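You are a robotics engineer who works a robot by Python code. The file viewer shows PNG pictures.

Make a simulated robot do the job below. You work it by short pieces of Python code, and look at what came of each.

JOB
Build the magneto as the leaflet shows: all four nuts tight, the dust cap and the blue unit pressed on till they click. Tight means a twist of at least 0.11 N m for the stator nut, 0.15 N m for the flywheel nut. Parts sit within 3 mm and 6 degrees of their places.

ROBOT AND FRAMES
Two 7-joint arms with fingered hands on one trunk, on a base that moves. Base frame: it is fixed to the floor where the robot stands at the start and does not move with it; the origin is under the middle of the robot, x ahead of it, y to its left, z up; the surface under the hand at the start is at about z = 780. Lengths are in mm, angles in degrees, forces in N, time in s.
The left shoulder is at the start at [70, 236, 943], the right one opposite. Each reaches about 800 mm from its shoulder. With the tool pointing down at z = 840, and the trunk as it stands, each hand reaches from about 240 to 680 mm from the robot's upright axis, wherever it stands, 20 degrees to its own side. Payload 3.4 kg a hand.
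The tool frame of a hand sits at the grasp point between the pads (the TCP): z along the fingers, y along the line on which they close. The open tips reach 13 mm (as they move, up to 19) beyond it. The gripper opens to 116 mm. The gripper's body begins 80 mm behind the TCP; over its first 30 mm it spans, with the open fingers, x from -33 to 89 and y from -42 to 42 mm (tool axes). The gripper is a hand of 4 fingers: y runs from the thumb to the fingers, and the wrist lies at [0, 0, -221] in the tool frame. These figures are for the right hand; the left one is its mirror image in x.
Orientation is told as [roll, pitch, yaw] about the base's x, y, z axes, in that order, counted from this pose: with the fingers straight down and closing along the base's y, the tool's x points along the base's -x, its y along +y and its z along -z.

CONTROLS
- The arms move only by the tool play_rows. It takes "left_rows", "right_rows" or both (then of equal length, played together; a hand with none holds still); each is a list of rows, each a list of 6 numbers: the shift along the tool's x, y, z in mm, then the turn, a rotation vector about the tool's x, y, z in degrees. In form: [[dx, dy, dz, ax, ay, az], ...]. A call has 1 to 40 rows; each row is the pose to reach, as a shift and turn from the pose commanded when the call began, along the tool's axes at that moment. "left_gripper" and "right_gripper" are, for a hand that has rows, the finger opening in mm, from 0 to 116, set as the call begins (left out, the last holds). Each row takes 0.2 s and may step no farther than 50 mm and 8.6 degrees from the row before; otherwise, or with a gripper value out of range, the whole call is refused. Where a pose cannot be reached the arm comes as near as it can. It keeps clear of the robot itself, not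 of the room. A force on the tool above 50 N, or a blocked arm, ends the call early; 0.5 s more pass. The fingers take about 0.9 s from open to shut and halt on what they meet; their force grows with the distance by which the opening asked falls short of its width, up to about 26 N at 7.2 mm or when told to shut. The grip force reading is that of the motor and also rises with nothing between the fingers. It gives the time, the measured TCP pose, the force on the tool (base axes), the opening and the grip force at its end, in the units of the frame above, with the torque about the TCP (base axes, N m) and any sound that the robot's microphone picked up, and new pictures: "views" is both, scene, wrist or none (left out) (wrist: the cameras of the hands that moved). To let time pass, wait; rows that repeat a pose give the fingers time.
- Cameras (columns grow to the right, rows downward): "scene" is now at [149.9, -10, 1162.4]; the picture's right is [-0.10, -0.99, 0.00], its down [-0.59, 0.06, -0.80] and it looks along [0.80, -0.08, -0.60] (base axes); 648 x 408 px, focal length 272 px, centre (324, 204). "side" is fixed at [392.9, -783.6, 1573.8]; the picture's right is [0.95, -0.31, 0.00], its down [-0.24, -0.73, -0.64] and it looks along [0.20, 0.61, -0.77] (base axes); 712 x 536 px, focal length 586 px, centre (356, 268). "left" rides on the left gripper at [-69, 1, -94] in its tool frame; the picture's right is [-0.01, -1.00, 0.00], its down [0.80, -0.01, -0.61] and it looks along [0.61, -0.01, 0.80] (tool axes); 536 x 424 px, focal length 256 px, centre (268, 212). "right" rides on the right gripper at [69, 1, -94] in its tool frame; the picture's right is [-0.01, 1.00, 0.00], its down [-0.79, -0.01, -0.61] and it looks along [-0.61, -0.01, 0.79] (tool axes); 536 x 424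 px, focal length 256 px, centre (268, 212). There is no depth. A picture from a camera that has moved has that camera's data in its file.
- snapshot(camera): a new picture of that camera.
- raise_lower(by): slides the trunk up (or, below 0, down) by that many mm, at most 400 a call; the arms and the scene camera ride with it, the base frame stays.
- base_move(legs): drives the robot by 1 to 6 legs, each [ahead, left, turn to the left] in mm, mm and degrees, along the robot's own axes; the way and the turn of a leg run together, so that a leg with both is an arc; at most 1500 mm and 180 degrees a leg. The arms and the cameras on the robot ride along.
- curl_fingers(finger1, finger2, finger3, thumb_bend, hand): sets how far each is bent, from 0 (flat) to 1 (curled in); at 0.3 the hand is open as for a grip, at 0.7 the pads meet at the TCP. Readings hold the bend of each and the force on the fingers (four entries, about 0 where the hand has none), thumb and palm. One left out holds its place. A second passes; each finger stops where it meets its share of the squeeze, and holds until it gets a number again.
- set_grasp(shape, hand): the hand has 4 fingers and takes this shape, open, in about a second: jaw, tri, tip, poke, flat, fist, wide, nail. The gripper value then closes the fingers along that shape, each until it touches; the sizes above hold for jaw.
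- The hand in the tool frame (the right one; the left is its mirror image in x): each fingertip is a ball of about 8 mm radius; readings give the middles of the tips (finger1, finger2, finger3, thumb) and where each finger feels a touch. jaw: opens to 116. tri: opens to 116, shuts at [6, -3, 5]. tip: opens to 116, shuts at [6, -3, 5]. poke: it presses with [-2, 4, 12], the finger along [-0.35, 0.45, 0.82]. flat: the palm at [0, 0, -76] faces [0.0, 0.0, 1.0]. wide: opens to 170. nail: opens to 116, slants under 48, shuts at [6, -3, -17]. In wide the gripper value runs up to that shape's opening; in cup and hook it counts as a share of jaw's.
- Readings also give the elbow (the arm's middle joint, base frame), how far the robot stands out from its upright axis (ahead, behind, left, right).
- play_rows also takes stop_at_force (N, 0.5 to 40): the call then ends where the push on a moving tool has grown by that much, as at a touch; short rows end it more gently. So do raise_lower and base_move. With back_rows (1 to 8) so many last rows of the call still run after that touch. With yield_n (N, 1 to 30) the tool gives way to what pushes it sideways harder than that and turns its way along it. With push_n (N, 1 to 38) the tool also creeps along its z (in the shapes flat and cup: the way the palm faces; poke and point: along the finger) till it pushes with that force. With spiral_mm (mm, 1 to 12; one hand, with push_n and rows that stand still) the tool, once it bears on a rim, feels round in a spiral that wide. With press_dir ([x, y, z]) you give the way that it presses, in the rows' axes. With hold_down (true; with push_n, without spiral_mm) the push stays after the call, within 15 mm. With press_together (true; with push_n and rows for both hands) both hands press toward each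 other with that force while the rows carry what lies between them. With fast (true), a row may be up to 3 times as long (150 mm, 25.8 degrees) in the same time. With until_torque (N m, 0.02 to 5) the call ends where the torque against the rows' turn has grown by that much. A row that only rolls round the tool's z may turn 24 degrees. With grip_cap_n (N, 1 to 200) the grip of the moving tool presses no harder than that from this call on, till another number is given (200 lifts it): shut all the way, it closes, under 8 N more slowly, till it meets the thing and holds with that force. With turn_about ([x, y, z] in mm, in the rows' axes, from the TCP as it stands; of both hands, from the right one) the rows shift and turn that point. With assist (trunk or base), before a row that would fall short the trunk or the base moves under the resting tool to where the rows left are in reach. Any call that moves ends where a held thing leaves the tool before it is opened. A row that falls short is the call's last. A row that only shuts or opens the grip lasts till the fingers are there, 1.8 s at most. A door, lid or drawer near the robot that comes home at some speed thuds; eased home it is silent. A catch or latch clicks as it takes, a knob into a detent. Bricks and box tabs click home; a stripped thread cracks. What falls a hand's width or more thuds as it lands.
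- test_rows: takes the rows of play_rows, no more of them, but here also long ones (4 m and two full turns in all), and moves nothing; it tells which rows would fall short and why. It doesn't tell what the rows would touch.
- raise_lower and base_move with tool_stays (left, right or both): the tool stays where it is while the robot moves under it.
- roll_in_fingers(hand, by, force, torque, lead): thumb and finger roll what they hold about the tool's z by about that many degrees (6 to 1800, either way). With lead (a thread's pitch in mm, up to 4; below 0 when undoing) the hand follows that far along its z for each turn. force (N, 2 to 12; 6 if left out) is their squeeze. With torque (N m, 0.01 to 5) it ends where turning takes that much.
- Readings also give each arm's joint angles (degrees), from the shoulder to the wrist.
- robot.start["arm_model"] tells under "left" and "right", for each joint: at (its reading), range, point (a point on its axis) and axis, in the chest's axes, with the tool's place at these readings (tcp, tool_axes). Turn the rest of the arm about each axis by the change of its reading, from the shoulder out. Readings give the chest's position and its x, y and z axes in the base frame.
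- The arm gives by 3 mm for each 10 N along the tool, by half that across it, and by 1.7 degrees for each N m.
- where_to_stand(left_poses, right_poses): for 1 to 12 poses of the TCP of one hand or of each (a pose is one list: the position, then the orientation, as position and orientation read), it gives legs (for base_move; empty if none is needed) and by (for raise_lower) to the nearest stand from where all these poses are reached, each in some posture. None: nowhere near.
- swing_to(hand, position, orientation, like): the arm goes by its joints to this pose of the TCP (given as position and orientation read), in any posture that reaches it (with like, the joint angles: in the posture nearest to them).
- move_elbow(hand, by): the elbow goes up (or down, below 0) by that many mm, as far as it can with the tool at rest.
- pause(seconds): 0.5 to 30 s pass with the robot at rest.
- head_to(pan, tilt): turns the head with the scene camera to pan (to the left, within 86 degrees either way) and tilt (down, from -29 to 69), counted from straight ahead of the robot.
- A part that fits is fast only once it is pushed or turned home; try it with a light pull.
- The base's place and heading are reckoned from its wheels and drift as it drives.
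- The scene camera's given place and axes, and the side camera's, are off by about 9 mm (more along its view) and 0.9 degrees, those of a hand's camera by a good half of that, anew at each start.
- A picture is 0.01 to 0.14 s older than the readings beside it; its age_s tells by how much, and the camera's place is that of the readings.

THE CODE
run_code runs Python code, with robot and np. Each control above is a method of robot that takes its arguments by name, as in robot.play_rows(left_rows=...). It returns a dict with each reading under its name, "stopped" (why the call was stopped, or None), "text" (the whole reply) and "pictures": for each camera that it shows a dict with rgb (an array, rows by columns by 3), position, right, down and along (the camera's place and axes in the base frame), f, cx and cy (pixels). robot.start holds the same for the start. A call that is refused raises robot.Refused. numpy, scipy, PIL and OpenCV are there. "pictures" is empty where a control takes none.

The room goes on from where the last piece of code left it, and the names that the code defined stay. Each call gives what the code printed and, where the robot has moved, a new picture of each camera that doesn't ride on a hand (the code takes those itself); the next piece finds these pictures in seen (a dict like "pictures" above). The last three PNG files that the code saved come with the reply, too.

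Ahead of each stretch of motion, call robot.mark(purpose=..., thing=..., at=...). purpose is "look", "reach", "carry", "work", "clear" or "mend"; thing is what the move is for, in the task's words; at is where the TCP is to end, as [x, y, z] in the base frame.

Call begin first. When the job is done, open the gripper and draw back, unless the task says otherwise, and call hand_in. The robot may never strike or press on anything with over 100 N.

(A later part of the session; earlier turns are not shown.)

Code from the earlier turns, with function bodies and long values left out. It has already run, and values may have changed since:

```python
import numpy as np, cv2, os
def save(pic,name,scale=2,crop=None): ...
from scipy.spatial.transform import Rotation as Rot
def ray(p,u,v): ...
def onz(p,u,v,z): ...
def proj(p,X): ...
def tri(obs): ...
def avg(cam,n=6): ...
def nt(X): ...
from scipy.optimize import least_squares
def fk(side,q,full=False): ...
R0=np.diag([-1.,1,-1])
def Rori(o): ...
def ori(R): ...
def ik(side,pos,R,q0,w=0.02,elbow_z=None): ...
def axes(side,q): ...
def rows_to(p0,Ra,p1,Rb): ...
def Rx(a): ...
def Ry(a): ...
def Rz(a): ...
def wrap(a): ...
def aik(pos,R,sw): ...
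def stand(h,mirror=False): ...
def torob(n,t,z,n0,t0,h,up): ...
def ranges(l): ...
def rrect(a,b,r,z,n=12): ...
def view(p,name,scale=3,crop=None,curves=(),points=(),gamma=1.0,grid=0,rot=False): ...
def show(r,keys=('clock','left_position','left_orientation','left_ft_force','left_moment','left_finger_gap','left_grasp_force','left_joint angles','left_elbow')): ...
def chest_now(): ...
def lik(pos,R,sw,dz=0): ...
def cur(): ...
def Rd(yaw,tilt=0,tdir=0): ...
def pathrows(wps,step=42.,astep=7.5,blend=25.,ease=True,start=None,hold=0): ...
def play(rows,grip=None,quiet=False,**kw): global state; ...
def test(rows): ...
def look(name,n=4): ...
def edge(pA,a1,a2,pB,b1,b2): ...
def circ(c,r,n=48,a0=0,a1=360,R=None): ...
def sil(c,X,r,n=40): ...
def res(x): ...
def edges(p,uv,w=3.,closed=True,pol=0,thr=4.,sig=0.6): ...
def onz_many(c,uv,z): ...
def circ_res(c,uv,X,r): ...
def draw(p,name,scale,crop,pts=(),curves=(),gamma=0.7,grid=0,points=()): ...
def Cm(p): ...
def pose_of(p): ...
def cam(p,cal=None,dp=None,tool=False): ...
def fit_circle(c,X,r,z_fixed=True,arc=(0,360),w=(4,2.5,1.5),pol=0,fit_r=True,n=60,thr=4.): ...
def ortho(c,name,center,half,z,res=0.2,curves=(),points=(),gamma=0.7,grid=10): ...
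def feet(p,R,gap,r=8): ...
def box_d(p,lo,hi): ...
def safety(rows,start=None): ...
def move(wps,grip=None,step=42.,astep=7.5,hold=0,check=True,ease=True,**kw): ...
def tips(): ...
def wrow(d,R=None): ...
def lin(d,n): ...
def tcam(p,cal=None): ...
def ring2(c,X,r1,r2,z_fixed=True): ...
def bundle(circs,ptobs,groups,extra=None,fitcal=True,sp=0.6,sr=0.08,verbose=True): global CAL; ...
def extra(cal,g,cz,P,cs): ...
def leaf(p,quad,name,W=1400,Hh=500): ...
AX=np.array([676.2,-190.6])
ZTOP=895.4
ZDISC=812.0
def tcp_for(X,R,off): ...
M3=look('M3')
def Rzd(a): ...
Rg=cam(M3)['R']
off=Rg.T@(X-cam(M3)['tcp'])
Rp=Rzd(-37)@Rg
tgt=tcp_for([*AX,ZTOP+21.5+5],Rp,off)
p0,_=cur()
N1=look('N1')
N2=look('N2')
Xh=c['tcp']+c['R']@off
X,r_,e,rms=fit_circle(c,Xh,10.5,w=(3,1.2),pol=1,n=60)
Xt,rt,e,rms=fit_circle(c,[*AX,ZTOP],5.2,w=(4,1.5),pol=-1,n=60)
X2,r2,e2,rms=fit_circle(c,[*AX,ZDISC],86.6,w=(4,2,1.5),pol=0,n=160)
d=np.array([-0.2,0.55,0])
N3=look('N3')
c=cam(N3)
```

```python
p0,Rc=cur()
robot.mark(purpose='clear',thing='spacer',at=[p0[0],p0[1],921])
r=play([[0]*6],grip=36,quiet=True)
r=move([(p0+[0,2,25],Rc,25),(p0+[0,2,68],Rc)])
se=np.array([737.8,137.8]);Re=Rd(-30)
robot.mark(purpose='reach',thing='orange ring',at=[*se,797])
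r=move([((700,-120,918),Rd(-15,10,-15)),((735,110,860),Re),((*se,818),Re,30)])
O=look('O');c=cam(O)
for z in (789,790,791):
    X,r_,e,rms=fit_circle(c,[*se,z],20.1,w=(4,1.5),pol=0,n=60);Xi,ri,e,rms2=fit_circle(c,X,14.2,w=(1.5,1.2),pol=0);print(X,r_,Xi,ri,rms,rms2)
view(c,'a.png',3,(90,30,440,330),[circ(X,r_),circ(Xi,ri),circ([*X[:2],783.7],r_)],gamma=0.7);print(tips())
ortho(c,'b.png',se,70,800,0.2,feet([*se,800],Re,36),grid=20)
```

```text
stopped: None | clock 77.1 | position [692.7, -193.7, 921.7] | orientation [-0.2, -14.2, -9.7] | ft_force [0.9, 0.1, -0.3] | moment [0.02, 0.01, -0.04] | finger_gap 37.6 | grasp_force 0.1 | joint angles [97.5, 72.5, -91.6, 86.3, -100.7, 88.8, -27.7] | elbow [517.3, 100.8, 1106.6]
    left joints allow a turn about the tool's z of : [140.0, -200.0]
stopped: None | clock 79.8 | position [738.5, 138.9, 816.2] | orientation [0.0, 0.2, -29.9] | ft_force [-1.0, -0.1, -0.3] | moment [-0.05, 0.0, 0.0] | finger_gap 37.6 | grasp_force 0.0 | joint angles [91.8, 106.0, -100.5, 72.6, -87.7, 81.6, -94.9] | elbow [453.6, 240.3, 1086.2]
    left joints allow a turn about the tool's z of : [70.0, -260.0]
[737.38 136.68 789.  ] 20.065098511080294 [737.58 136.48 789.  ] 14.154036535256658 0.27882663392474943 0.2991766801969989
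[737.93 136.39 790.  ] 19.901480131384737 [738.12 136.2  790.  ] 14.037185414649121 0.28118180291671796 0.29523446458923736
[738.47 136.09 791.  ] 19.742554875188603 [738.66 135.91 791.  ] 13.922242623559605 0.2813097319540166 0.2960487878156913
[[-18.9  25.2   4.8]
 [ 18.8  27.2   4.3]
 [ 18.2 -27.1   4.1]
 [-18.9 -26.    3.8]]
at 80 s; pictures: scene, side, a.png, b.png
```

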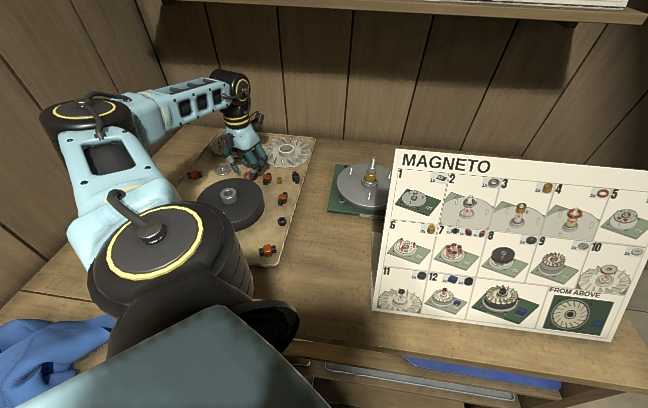

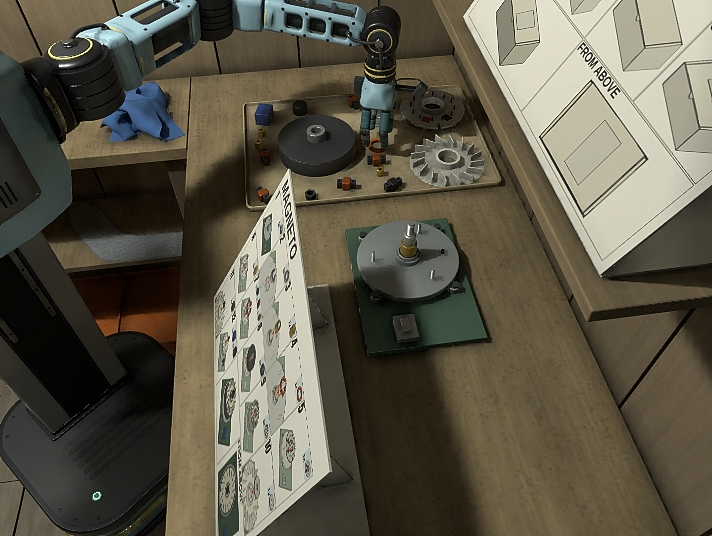

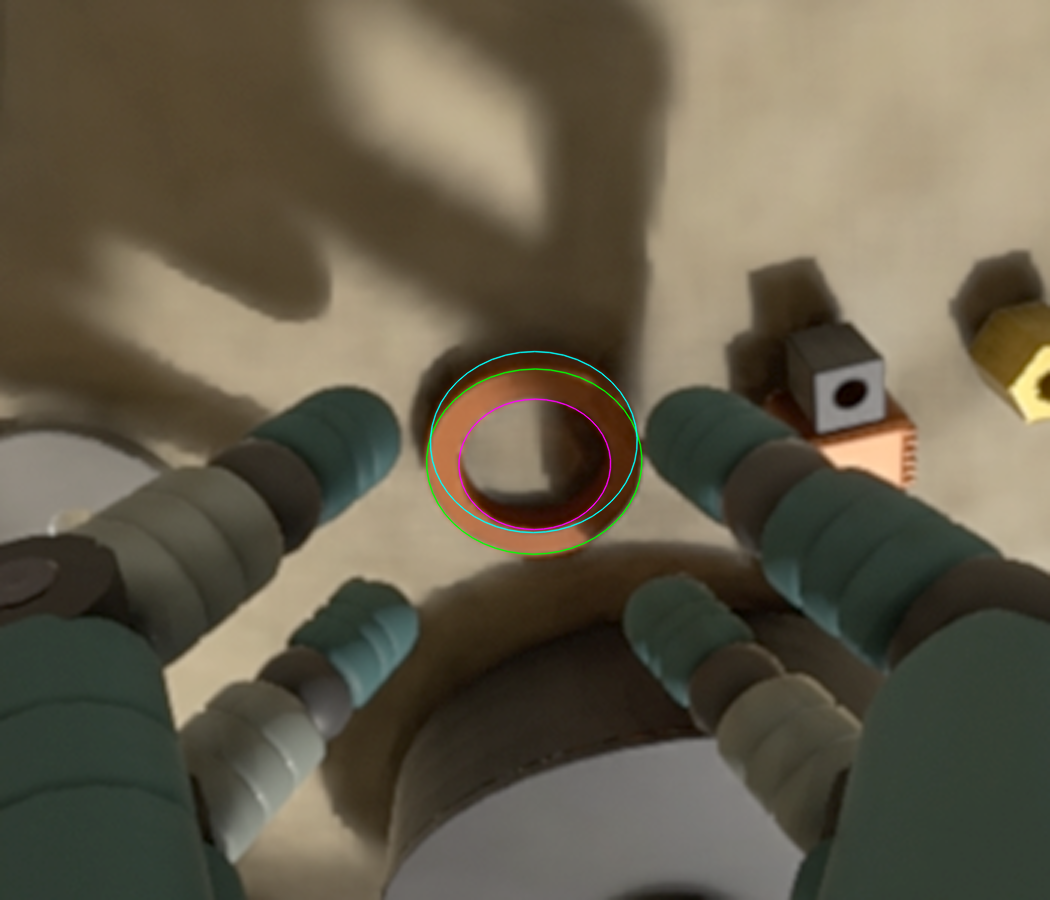

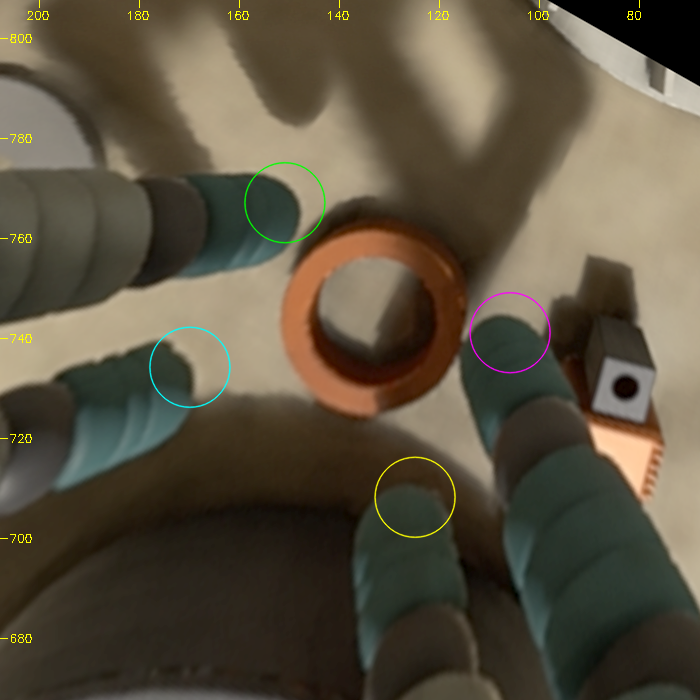

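```python
d=np.r_[np.array([737.7,136.5])-cam(O)['tcp'][:2],0];print(d,cam(O)['tcp'])
z0=cam(O)['tcp'][2]
r=play([wrow(d*min(1,(i+1)/2)+[0,0,-z]) for i,z in enumerate((4,9,13,16,18,19.5,21,22))],stop_at_force=3)
r=play([[0]*6]*3,grip=12,grip_cap_n=9,push_n=3);print(r['left_finger forces'],tips())
O2=look('O2');c=cam(O2)
Xi,ri,e,rms2=fit_circle(c,[737.7,136.5,789.7],14.1,w=(3,1.2),pol=0);print(Xi,ri,R0@c['R'].T@(Xi-c['tcp']))
view(c,'a.png',4,(130,110,400,320),[circ(Xi,ri)],gamma=0.6)
```

```text
[-0.94 -2.04  0.  ] [738.64 138.54 815.9 ]
stopped: stopped in row 8 (left hand): the force on the tool changed by as much as was asked; the commanded pose now lies on the row's line, as far along as the tool got | clock 82.1 | position [737.3, 135.4, 797.4] | orientation [-0.1, 0.1, -30.0] | ft_force [-0.4, -0.4, -0.3] | moment [0.01, -0.05, 0.01] | finger_gap 37.6 | grasp_force 0.1 | joint angles [90.5, 105.1, -103.3, 72.2, -86.1, 77.8, -94.5] | elbow [454.3, 239.2, 1085.7]
    left_touch : [[-19.4, 28.3, 12.5], None, None, None]
    left joints allow a turn about the tool's z of : [70.0, -260.0]
    stopped in row 8 (left hand) : the force on the tool changed by as much as was asked; the commanded pose now lies on the row's line, as far along as the tool got
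stopped: None | clock 83.8 | position [737.2, 135.9, 797.0] | orientation [-0.1, 0.2, -30.0] | ft_force [0.6, 0.1, 2.3] | moment [0.0, 0.04, 0.0] | finger_gap 21.6 | grasp_force 9.1 | joint angles [90.4, 104.9, -103.5, 72.0, -86.0, 77.7, -94.7] | elbow [454.3, 239.2, 1085.7]
    left_mean force : [-0.48, -0.14, 2.64]
    left_touch : [[-15.3, 13.1, 5.3], [14.5, 13.3, 4.4], [15.1, -12.9, 6.2], [-15.1, -12.3, 5.6]]
    right_mean force : [-0.42, 0.1, 0.3]
    left joints allow a turn about the tool's z of : [70.0, -260.0]
[6.6, 5.9, 7.7, 0.0, 5.1, 0.0] [[-18.8  16.8   3.6]
 [ 18.6  16.7   2.9]
 [ 18.5 -15.3   3.4]
 [-18.3 -15.7   3.6]]
[737.77 136.62 789.7 ] 14.064836754191791 [-0.29  0.65 -7.11]
at 84 s; pictures: scene, side, a.png
```

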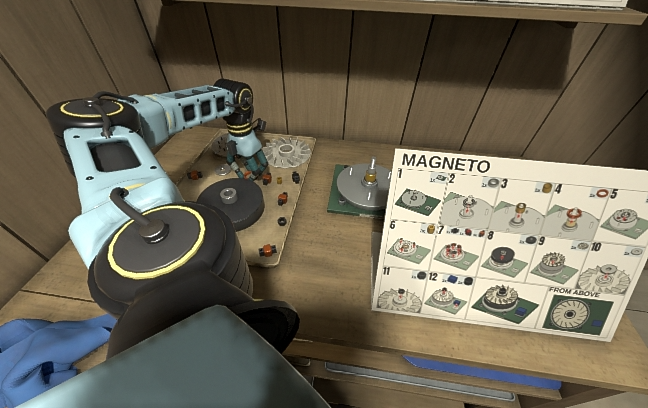

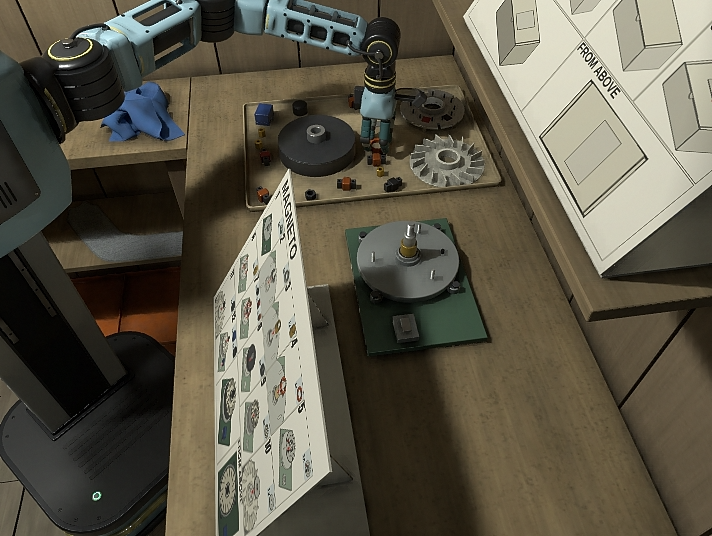

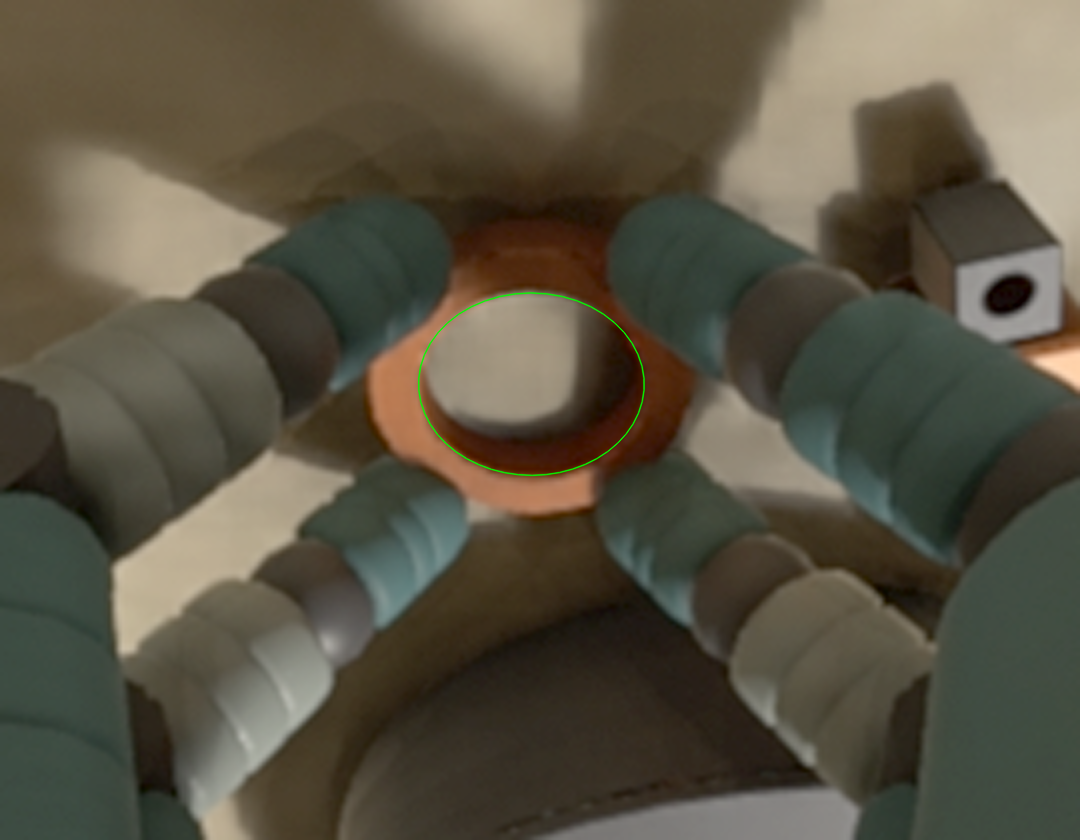

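```python
p0,Rc=cur()
robot.mark(purpose='carry',thing='orange ring',at=[*AX,841])
r=move([(p0+[0,0,16],Re,8),(p0+[0,0,50],Re,30),((700,-80,910),Rd(-25)),((*AX,916),Rd(-20),30)])
O3=look('O3');c=cam(O3);ct=tcam(O3)
Xi,ri,e,rms2=fit_circle(ct,[-0.3,0.6,-7.1],14.1,w=(3,1.2),pol=0);print(Xi,ri,rms2)
X2,r2,e2,rms=fit_circle(c,[*AX,ZDISC],86.6,w=(4,2,1.5),pol=0,n=160);print('disc',X2,r2,rms,len(e2),c['tcp'])
view(ct,'a.png',4,(130,60,400,320),[circ(Xi,ri)],gamma=0.7)
```

```text
stopped: stopped in row 14 (left hand): the held thing left the tool; the commanded pose is now the measured one | clock 87.4 | position [681.3, -175.1, 917.4] | orientation [1.3, 0.2, -19.5] | ft_force [5.8, 14.7, 4.3] | moment [0.26, -0.12, -0.01] | finger_gap 15.8 | grasp_force 9.4 | joint angles [92.2, 67.8, -84.2, 73.5, -92.3, 98.9, -45.4] | elbow [520.6, 76.6, 1099.3]
    left_touch : [[-14.0, 19.6, 13.4], [14.4, 22.6, 14.3], None, None]
    left joints allow a turn about the tool's z of : [120.0, -210.0]
    stopped in row 14 (left hand) : the held thing left the tool; the commanded pose is now the measured one
[ 0.06  0.6  -7.1 ] 14.26282451407063 0.3378083177794322
disc [ 676.64 -191.    812.  ] 86.92386432990855 0.36210585803037953 101 [ 682.   -175.28  917.84]
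at 87 s; pictures: scene, side, a.png
```

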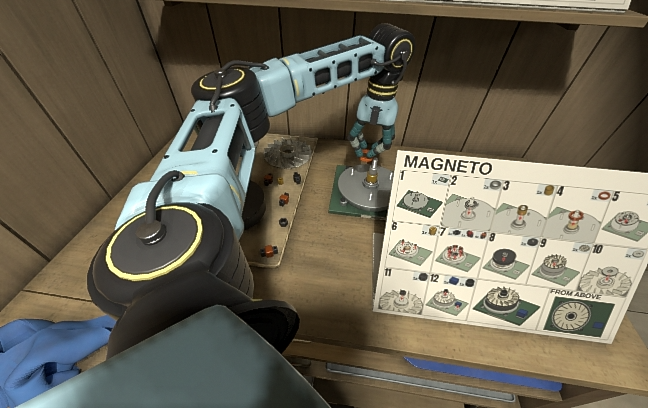

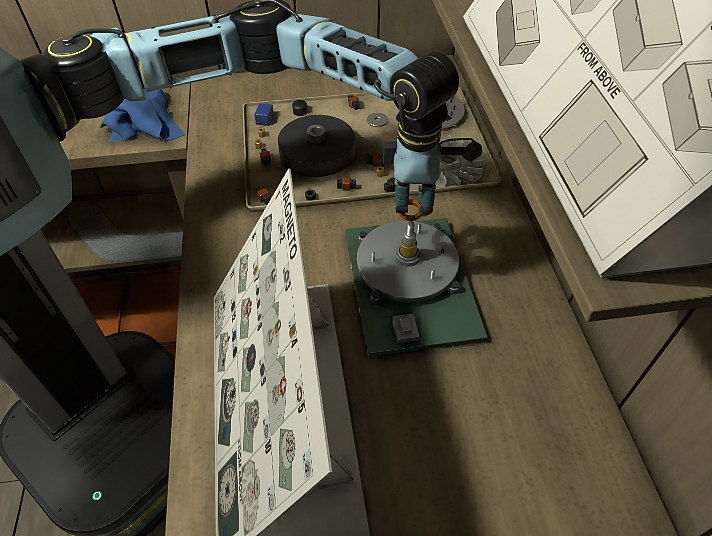

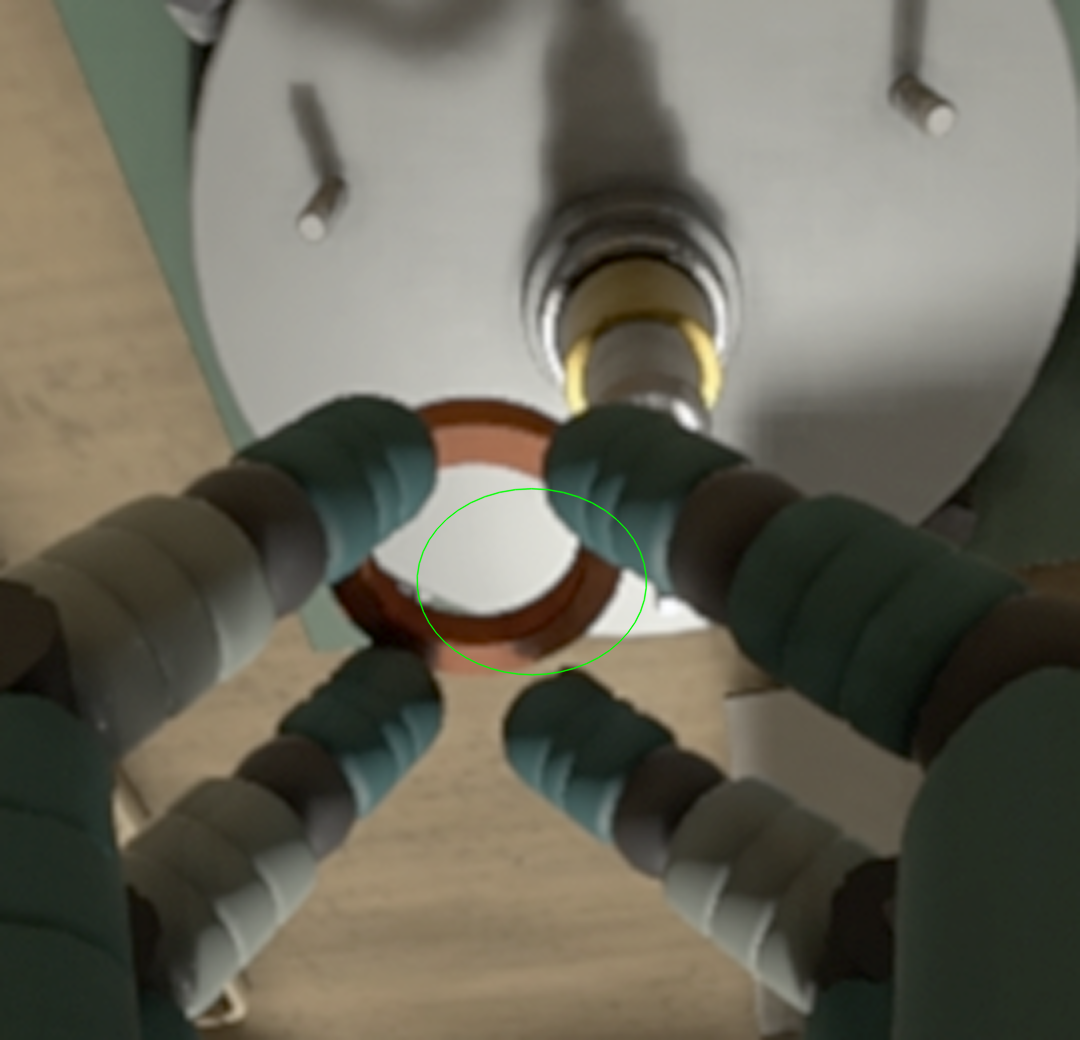

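```python
print(r['text'][:900])
c=cam(O3);D3=avg('side',6);S3=avg('scene',6)
view(D3,'b.png',14,(385,180,445,250));view(S3,'c.png',16,(345,130,395,190))
view(c,'a.png',8,(195,140,325,255),[circ([*AX,ZTOP],6)]+[sil(c,c['tcp']+c['R']@t,8) for t in O3['tips']],gamma=0.6,grid=10)
print('shaft top in tool',c['R'].T@(np.r_[AX,ZTOP]-c['tcp']))
```

```text
clock: 87.4
left_position: [681.3, -175.1, 917.4]
left_orientation: [1.3, 0.2, -19.5]
left_ft_force: [5.8, 14.7, 4.3]
left_moment: [0.26, -0.12, -0.01]
left_finger_gap: 15.8
left_grasp_force: 9.4
left_shape: tri
left_bend: [0.63, 0.62, 0.73, 0.67]
left_finger forces: [10.8, 10.6, 0.0, 0.0, 0.1, 0.0]
left_fingertips: [[-18.4, 19.3, 4.7], [18.6, 20.1, 5.4], [19.0, -2.8, 0.1], [-19.2, -9.6, 2.7]]
left_touch: [[-14.0, 19.6, 13.4], [14.4, 22.6, 14.3], -, -]
left_joint angles: [92.2, 67.8, -84.2, 73.5, -92.3, 98.9, -45.4]
left_elbow: [520.6, 76.6, 1099.3]
right_position: [35.8, -468.5, 1201.0]
right_orientation: [-0.1, 0.1, -58.5]
right_ft_force: [0.3, 0.8, -0.3]
right_moment: [0.02, -0.02, 0.03]
right_finger_gap: 115.9
right_grasp_force: 0.1
right_shape: jaw
right_bend: [0.3, 0.3, 0.3, 0.3]
right_finger forces: [0.1, 0.0, 0.0, 0.1, 0.0, 0.0]
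right_fingertips: [[19.3, 66.3, 5.4], [-19.5, 66.5,
shaft top in tool [  0.28 -16.87  22.08]
at 87 s; pictures: b.png, c.png, a.png
```

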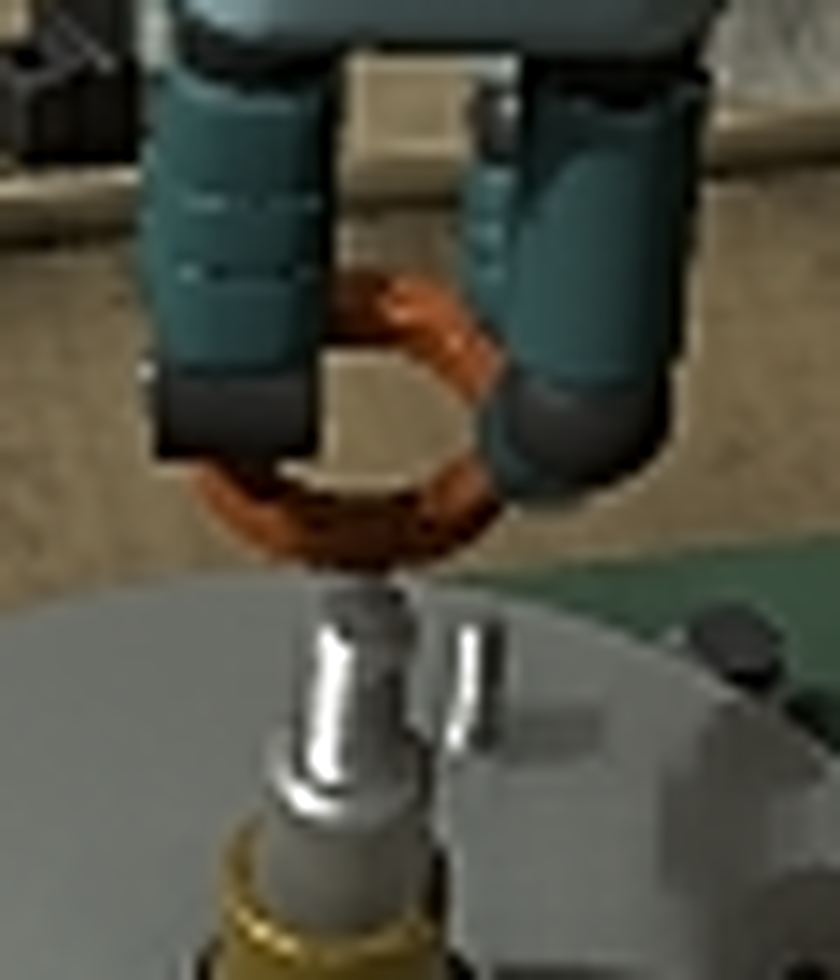

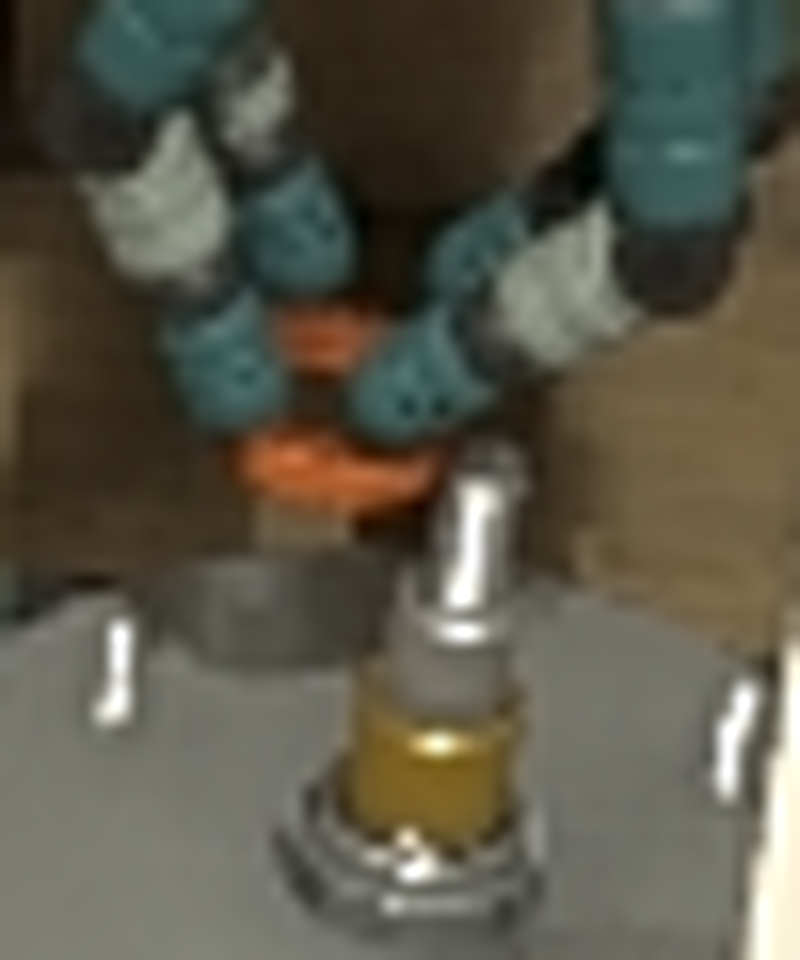

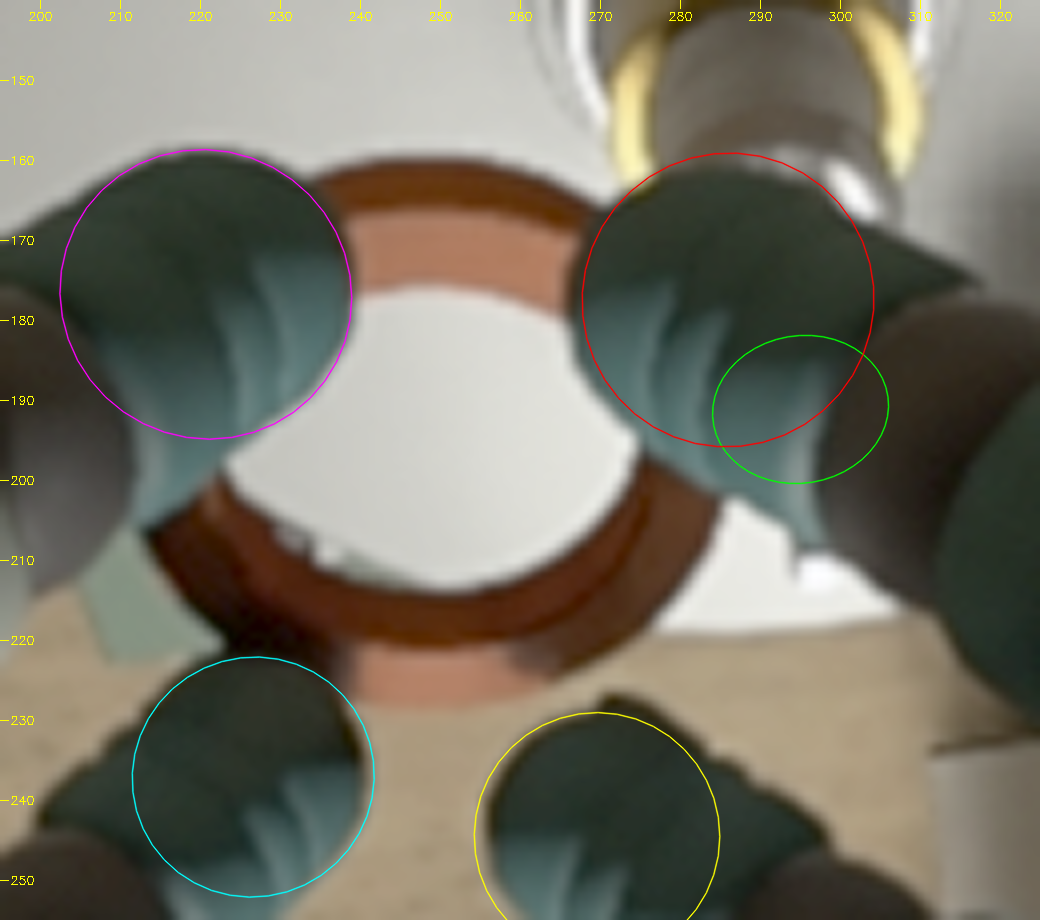

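```python
ct=cam(O3,tool=True)
def fit_ring3d(c,x0,specs,w=(2.5,1.5,1.2),masks=None,fixtilt=False):
    """x: centre(3), tilt rotvec(2) in the camera's frame axes; specs: (r, dz, a0, a1, pol)"""
    x=np.array(x0,float)
    def curve(x,s,n=30):
        Rr=Rot.from_rotvec(np.radians([x[3],x[4],0])).as_matrix();return circ(x[:3]+Rr@[0,0,s[1]],s[0],n,s[2],s[3],Rr)
    for ww in w:
        E_=[]
        for s in specs:
            uv=proj(c,curve(x,s));e,ok=edges(c,uv,ww,closed=(s[3]-s[2])>=360,pol=s[4]);t=np.gradient(uv,axis=0);n=np.stack([t[:,1],-t[:,0]],1);n/=np.linalg.norm(n,axis=1)[:,None];E_.append((e,ok,n))
        f=lambda x:np.concatenate([np.sum((proj(c,curve(x,s))-e)*n,1)[ok] for s,(e,ok,n) in zip(specs,E_)]+[(x[3:5]-x0[3:5])*(100 if fixtilt else 0.01)])
        s_=least_squares(f,x,loss='cauchy',f_scale=0.4);x=s_.x
    return x,[curve(x,s) for s in specs],[e[ok] for e,ok,n in E_],np.sqrt(np.mean(s_.fun**2))
X0_=onz(ct,249,198,15);print(X0_)
specs=[(14.1,0,150,215,0),(20,0,160,205,0),(20,6,158,205,0),(14.1,6,-65,65,0),(14.1,0,-70,20,0),(20,0,-70,15,0),(20,0,50,68,0)]
x,cv,pts,rms=fit_ring3d(ct,[*X0_,0,0],specs);print(x,rms)
draw(ct,'a.png',8,(195,140,325,255),pts,cv,gamma=0.6)
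Rr=Rot.from_rotvec(np.radians([x[3],x[4],0])).as_matrix()
for a in (45,135,-45,-135,-90): print(a,x[:3]+Rr@[20*np.cos(np.radians(a)),20*np.sin(np.radians(a)),0])
```

```text
[-0.15  7.96 15.  ]
[ 0.5   7.95 14.52 -2.91 -1.17] 0.33548626108093765
45 [14.65 22.09 14.09]
135 [-13.63  22.07  13.51]
-45 [14.63 -6.16 15.52]
-135 [-13.65  -6.18  14.95]
-90 [  0.49 -12.02  15.53]
at 87 s; pictures: a.png
```

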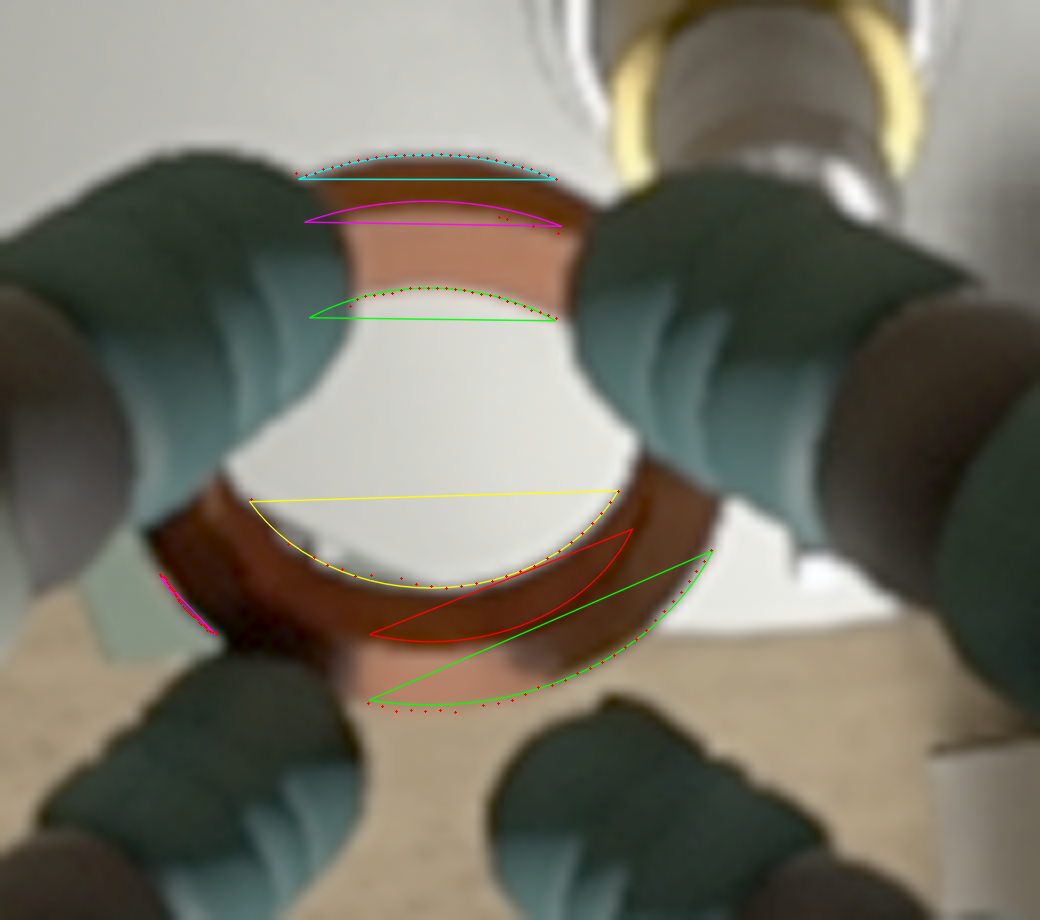

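```python
robot.mark(purpose='mend',thing='orange ring',at=[684,-167,914])
r=play([[0,1,0.25,0,0,0],[0,2,0.5,0,0,0],[0,3,0.75,0,0,0],[0,3.5,0.9,0,0,0]])
print(r['left_finger forces'],tips(),r['left_bend'])
O4=look('O4');ct=cam(O4,tool=True)
x,cv,pts,rms=fit_ring3d(ct,x+[0,-3,-0.8,0,0],specs,w=(4,2,1.2));print(x,rms)
draw(ct,'a.png',6,(180,130,340,265),pts,cv,gamma=0.6)
```

```text
stopped: None | clock 88.7 | position [682.9, -172.9, 916.9] | orientation [1.1, 0.1, -19.5] | ft_force [5.4, 12.3, 2.7] | moment [0.21, -0.11, -0.02] | finger_gap 15.3 | grasp_force 9.2 | joint angles [92.0, 68.6, -84.1, 73.9, -92.2, 98.6, -45.7] | elbow [517.4, 82.4, 1101.3]
    left_touch : [[-14.8, 17.0, 12.4], [13.8, 18.4, 13.8], None, None]
    left joints allow a turn about the tool's z of : [120.0, -210.0]
[9.5, 9.5, 0.0, 0.0, 0.0, 0.1] [[-20.   15.2   3.9]
 [ 18.8  16.8   3.3]
 [ 19.   -2.8   0.1]
 [-19.2  -9.6   2.7]] [0.65, 0.64, 0.73, 0.67]
[ 0.49  4.63 13.57 -1.94 -1.29] 0.32642676233186707
at 89 s; pictures: scene, side, a.png
```

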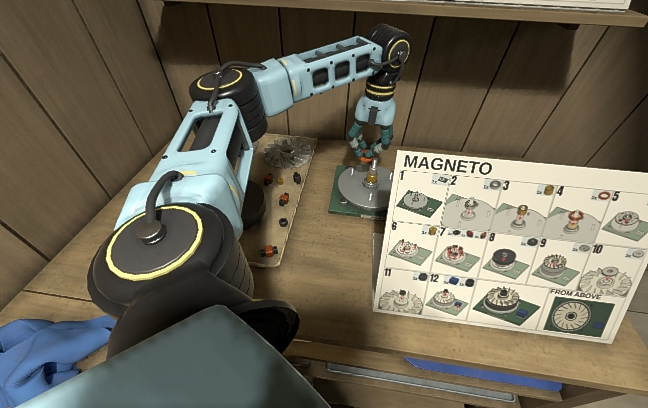

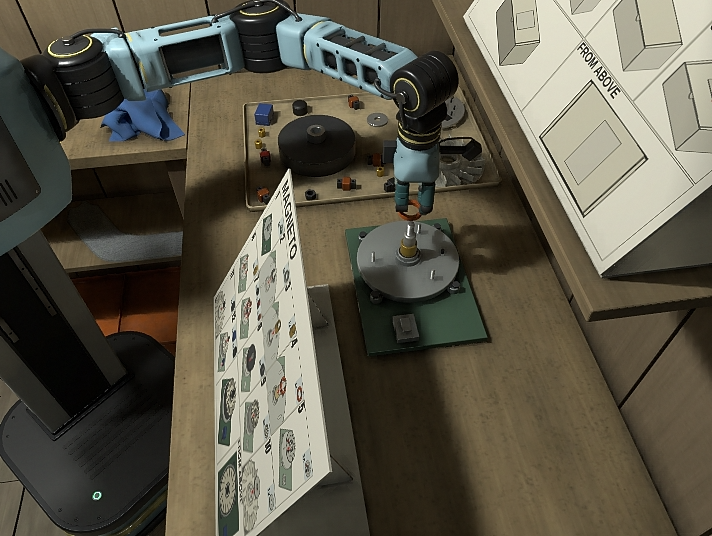

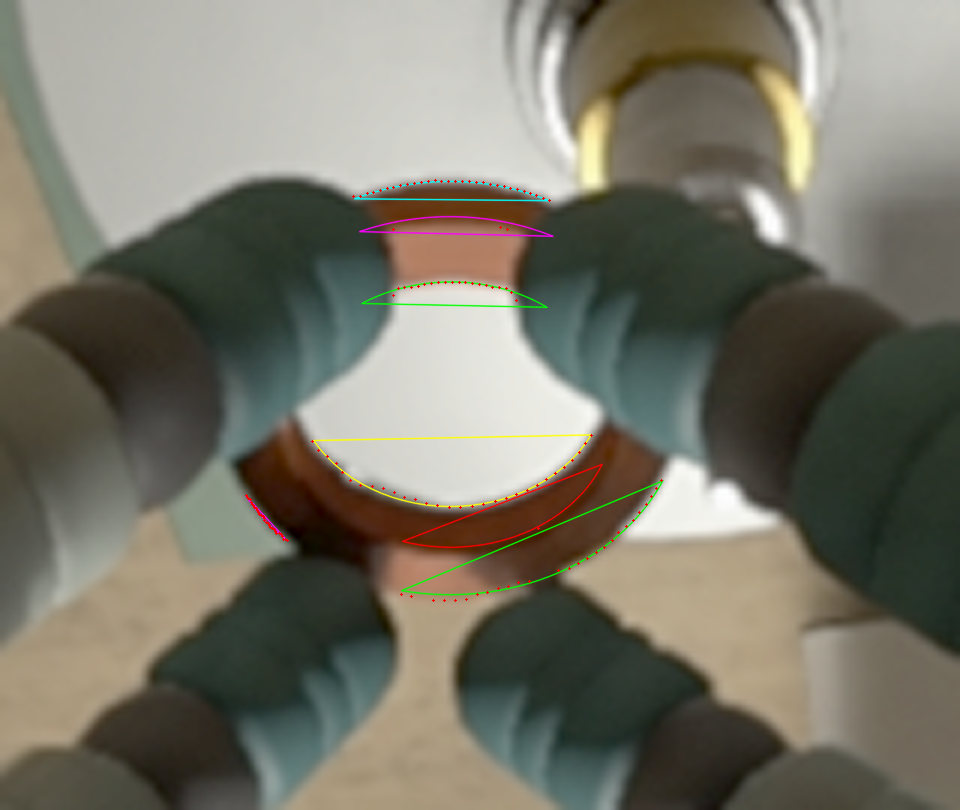

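```python
r=play([[0,1.2,0.2,0,0,0],[0,2.5,0.4,0,0,0],[0,3.8,0.6,0,0,0],[0,5,0.8,0,0,0]])
print(r['left_finger forces'],tips(),r['left_bend'])
O5=look('O5');ct=cam(O5,tool=True)
x,cv,pts,rms=fit_ring3d(ct,x+[0,-4.7,-1,0,0],specs,w=(4,2,1.2));print(x,rms)
draw(ct,'a.png',6,(180,130,340,265),pts,cv,gamma=0.6)
```

```text
stopped: None | clock 90.1 | position [684.0, -168.7, 915.2] | orientation [1.0, 0.3, -19.5] | ft_force [3.2, 9.5, 3.3] | moment [0.12, -0.05, 0.01] | finger_gap 13.6 | grasp_force 7.6 | joint angles [91.9, 69.1, -84.1, 74.1, -92.2, 98.4, -46.2] | elbow [522.3, 83.5, 1098.5]
    left_touch : [[-13.5, 13.2, 12.0], [13.9, 15.6, 11.3], None, None]
    left joints allow a turn about the tool's z of : [120.0, -210.0]
[7.2, 7.4, 0.1, 0.0, 0.2, 0.0] [[-18.8  12.3   3.1]
 [ 18.4  13.7   3.3]
 [ 19.   -2.8   0.1]
 [-19.2  -9.6   2.7]] [0.67, 0.66, 0.73, 0.67]
[ 0.51  1.43 12.55 -1.61 -1.89] 0.3059303910600907
at 90 s; pictures: scene, side, a.png
```

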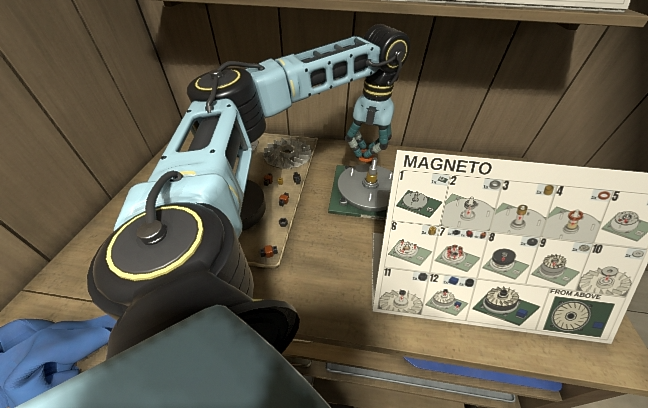

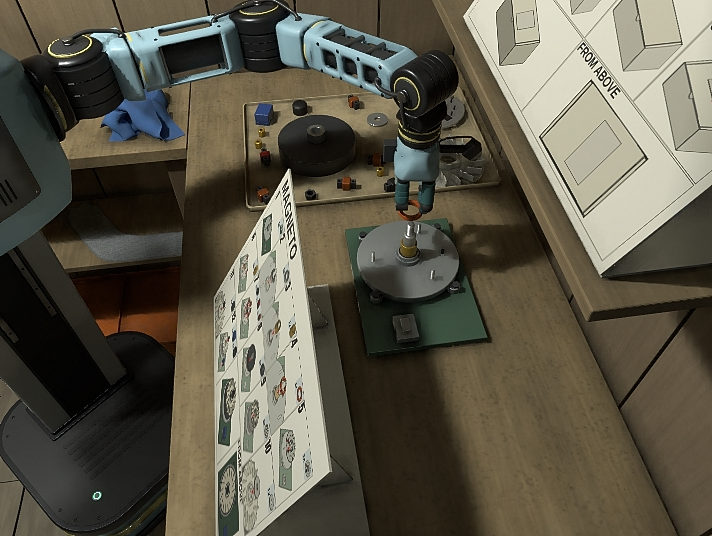

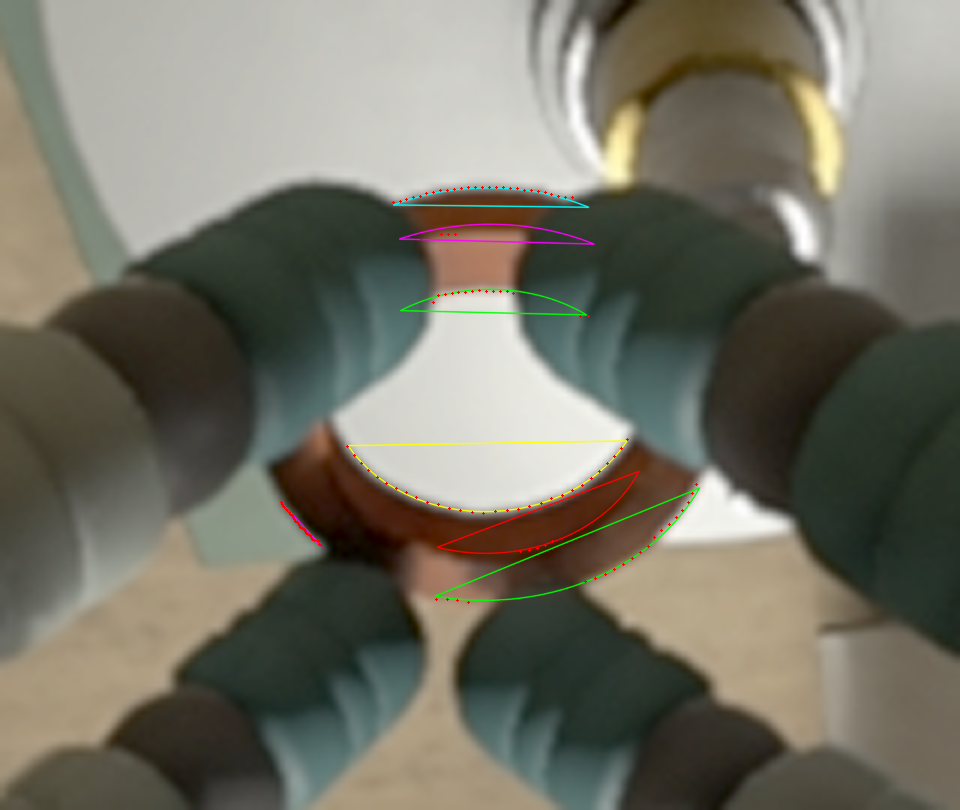

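```python
r=robot.curl_fingers(finger1=0.73,finger2=0.73,finger3=0.58,thumb_bend=0.58,hand='left');state=r;show(r)
print(r['left_finger forces'],tips(),r['left_bend'])
O6=look('O6');ct=cam(O6,tool=True)
x,cv,pts,rms=fit_ring3d(ct,x,specs,w=(4,2,1.2));print(x,rms)
draw(ct,'a.png',6,(180,130,340,265),pts,cv,gamma=0.6)
```

```text
stopped: None | clock 91.1 | position [683.2, -171.7, 915.6] | orientation [0.8, 0.3, -19.6] | ft_force [2.0, 5.3, 1.3] | moment [0.06, -0.05, 0.03] | finger_gap 25.8 | grasp_force 4.7 | joint angles [91.8, 69.2, -84.0, 74.2, -92.0, 98.2, -46.1] | elbow [522.3, 83.5, 1098.5]
    left_mean force : [2.53, 5.88, 1.45]
    left_touch : [[-13.9, 16.4, 14.4], [14.2, 17.1, 14.0], None, None]
    right_mean force : [0.18, -0.35, 0.03]
[4.7, 4.6, 0.1, 0.0, 0.1, 0.0] [[-19.4  14.3   4.9]
 [ 19.3  16.    5.1]
 [ 18.9 -16.9   4. ]
 [-18.4 -25.6   5.1]] [0.65, 0.64, 0.64, 0.58]
[ 0.49  3.98 13.48  1.86 -1.42] 0.4169818015372639
at 91 s; pictures: scene, side, a.png
```

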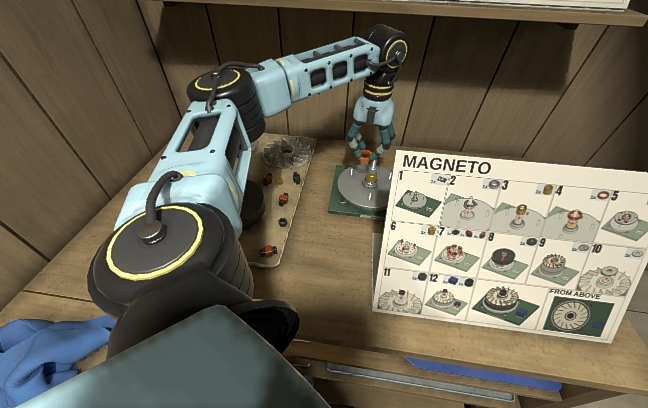

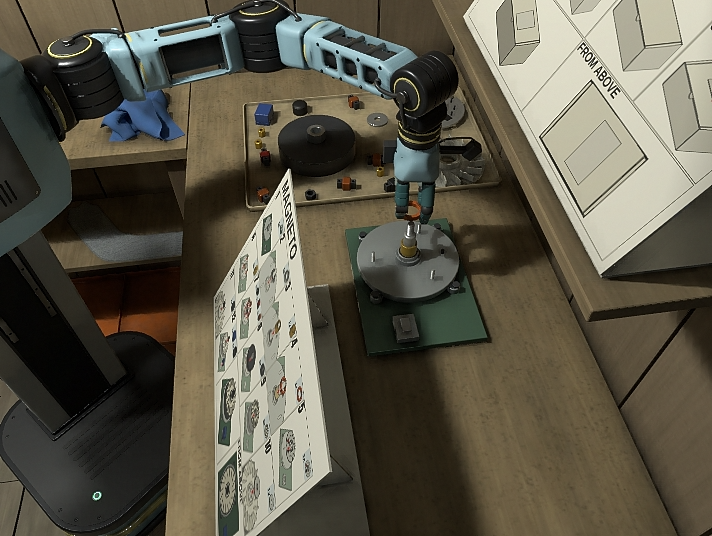

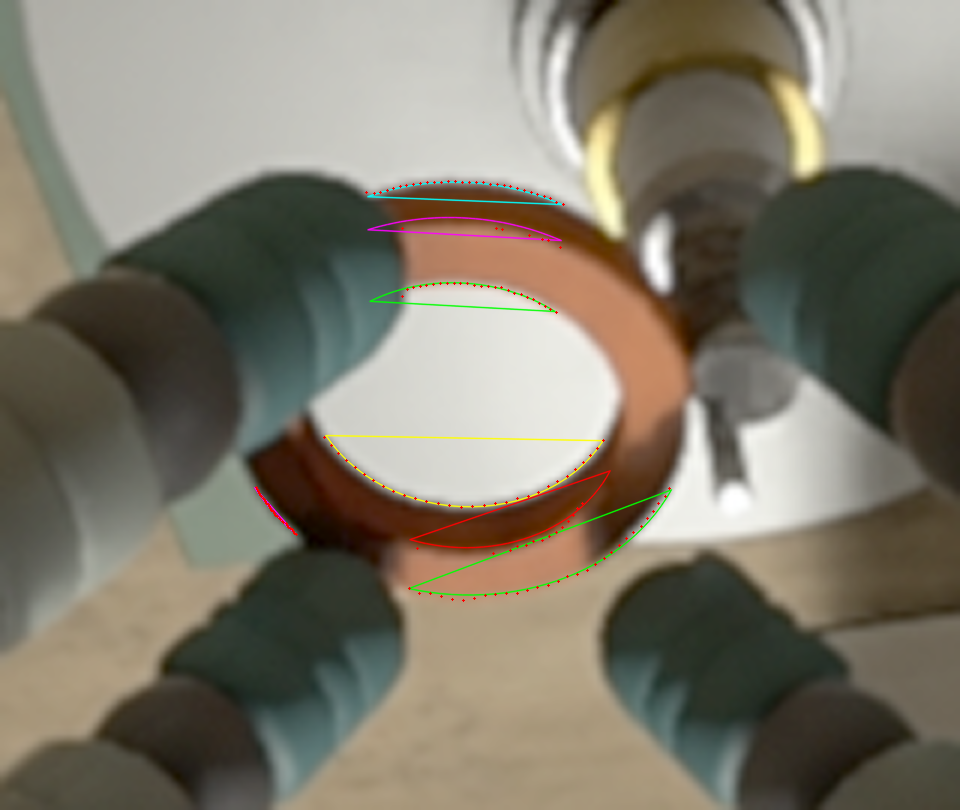

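```python
r=play([[0,0,0,-a,0,0] for a in (0.7,1.8,3.1,4.5,5.9,7.3,8.6,9.6,10.3)],turn_about=[0,17,14.2])
print(r['left_finger forces'],tips(),r['left_bend'])
O7=look('O7');ct=cam(O7,tool=True)
x,cv,pts,rms=fit_ring3d(ct,x+[0,0.3,-2.3,10,0],specs,w=(4,2,1.2));print(x,rms)
draw(ct,'a.png',6,(180,130,340,265),pts,cv,gamma=0.6)
```

```text
stopped: None | clock 93.2 | position [683.1, -172.5, 913.6] | orientation [11.0, 0.2, -19.6] | ft_force [2.0, 3.7, 1.2] | moment [0.07, -0.04, 0.03] | finger_gap 25.9 | grasp_force 4.4 | joint angles [92.7, 63.4, -86.7, 71.7, -98.2, 103.8, -44.0] | elbow [522.9, 55.3, 1101.7]
    left_touch : [[-15.2, 14.9, 12.6], [15.1, 16.5, 14.1], None, None]
    left joints allow a turn about the tool's z of : [120.0, -210.0]
[4.0, 3.6, 0.1, 0.0, 0.0, 0.0] [[-19.   13.9   4.8]
 [ 19.3  16.    5.1]
 [ 19.  -16.8   4.5]
 [-18.1 -27.1   4.8]] [0.66, 0.64, 0.64, 0.58]
[-0.38  3.79 10.   12.36 -1.56] 0.44246100568254926
at 93 s; pictures: scene, side, a.png
```

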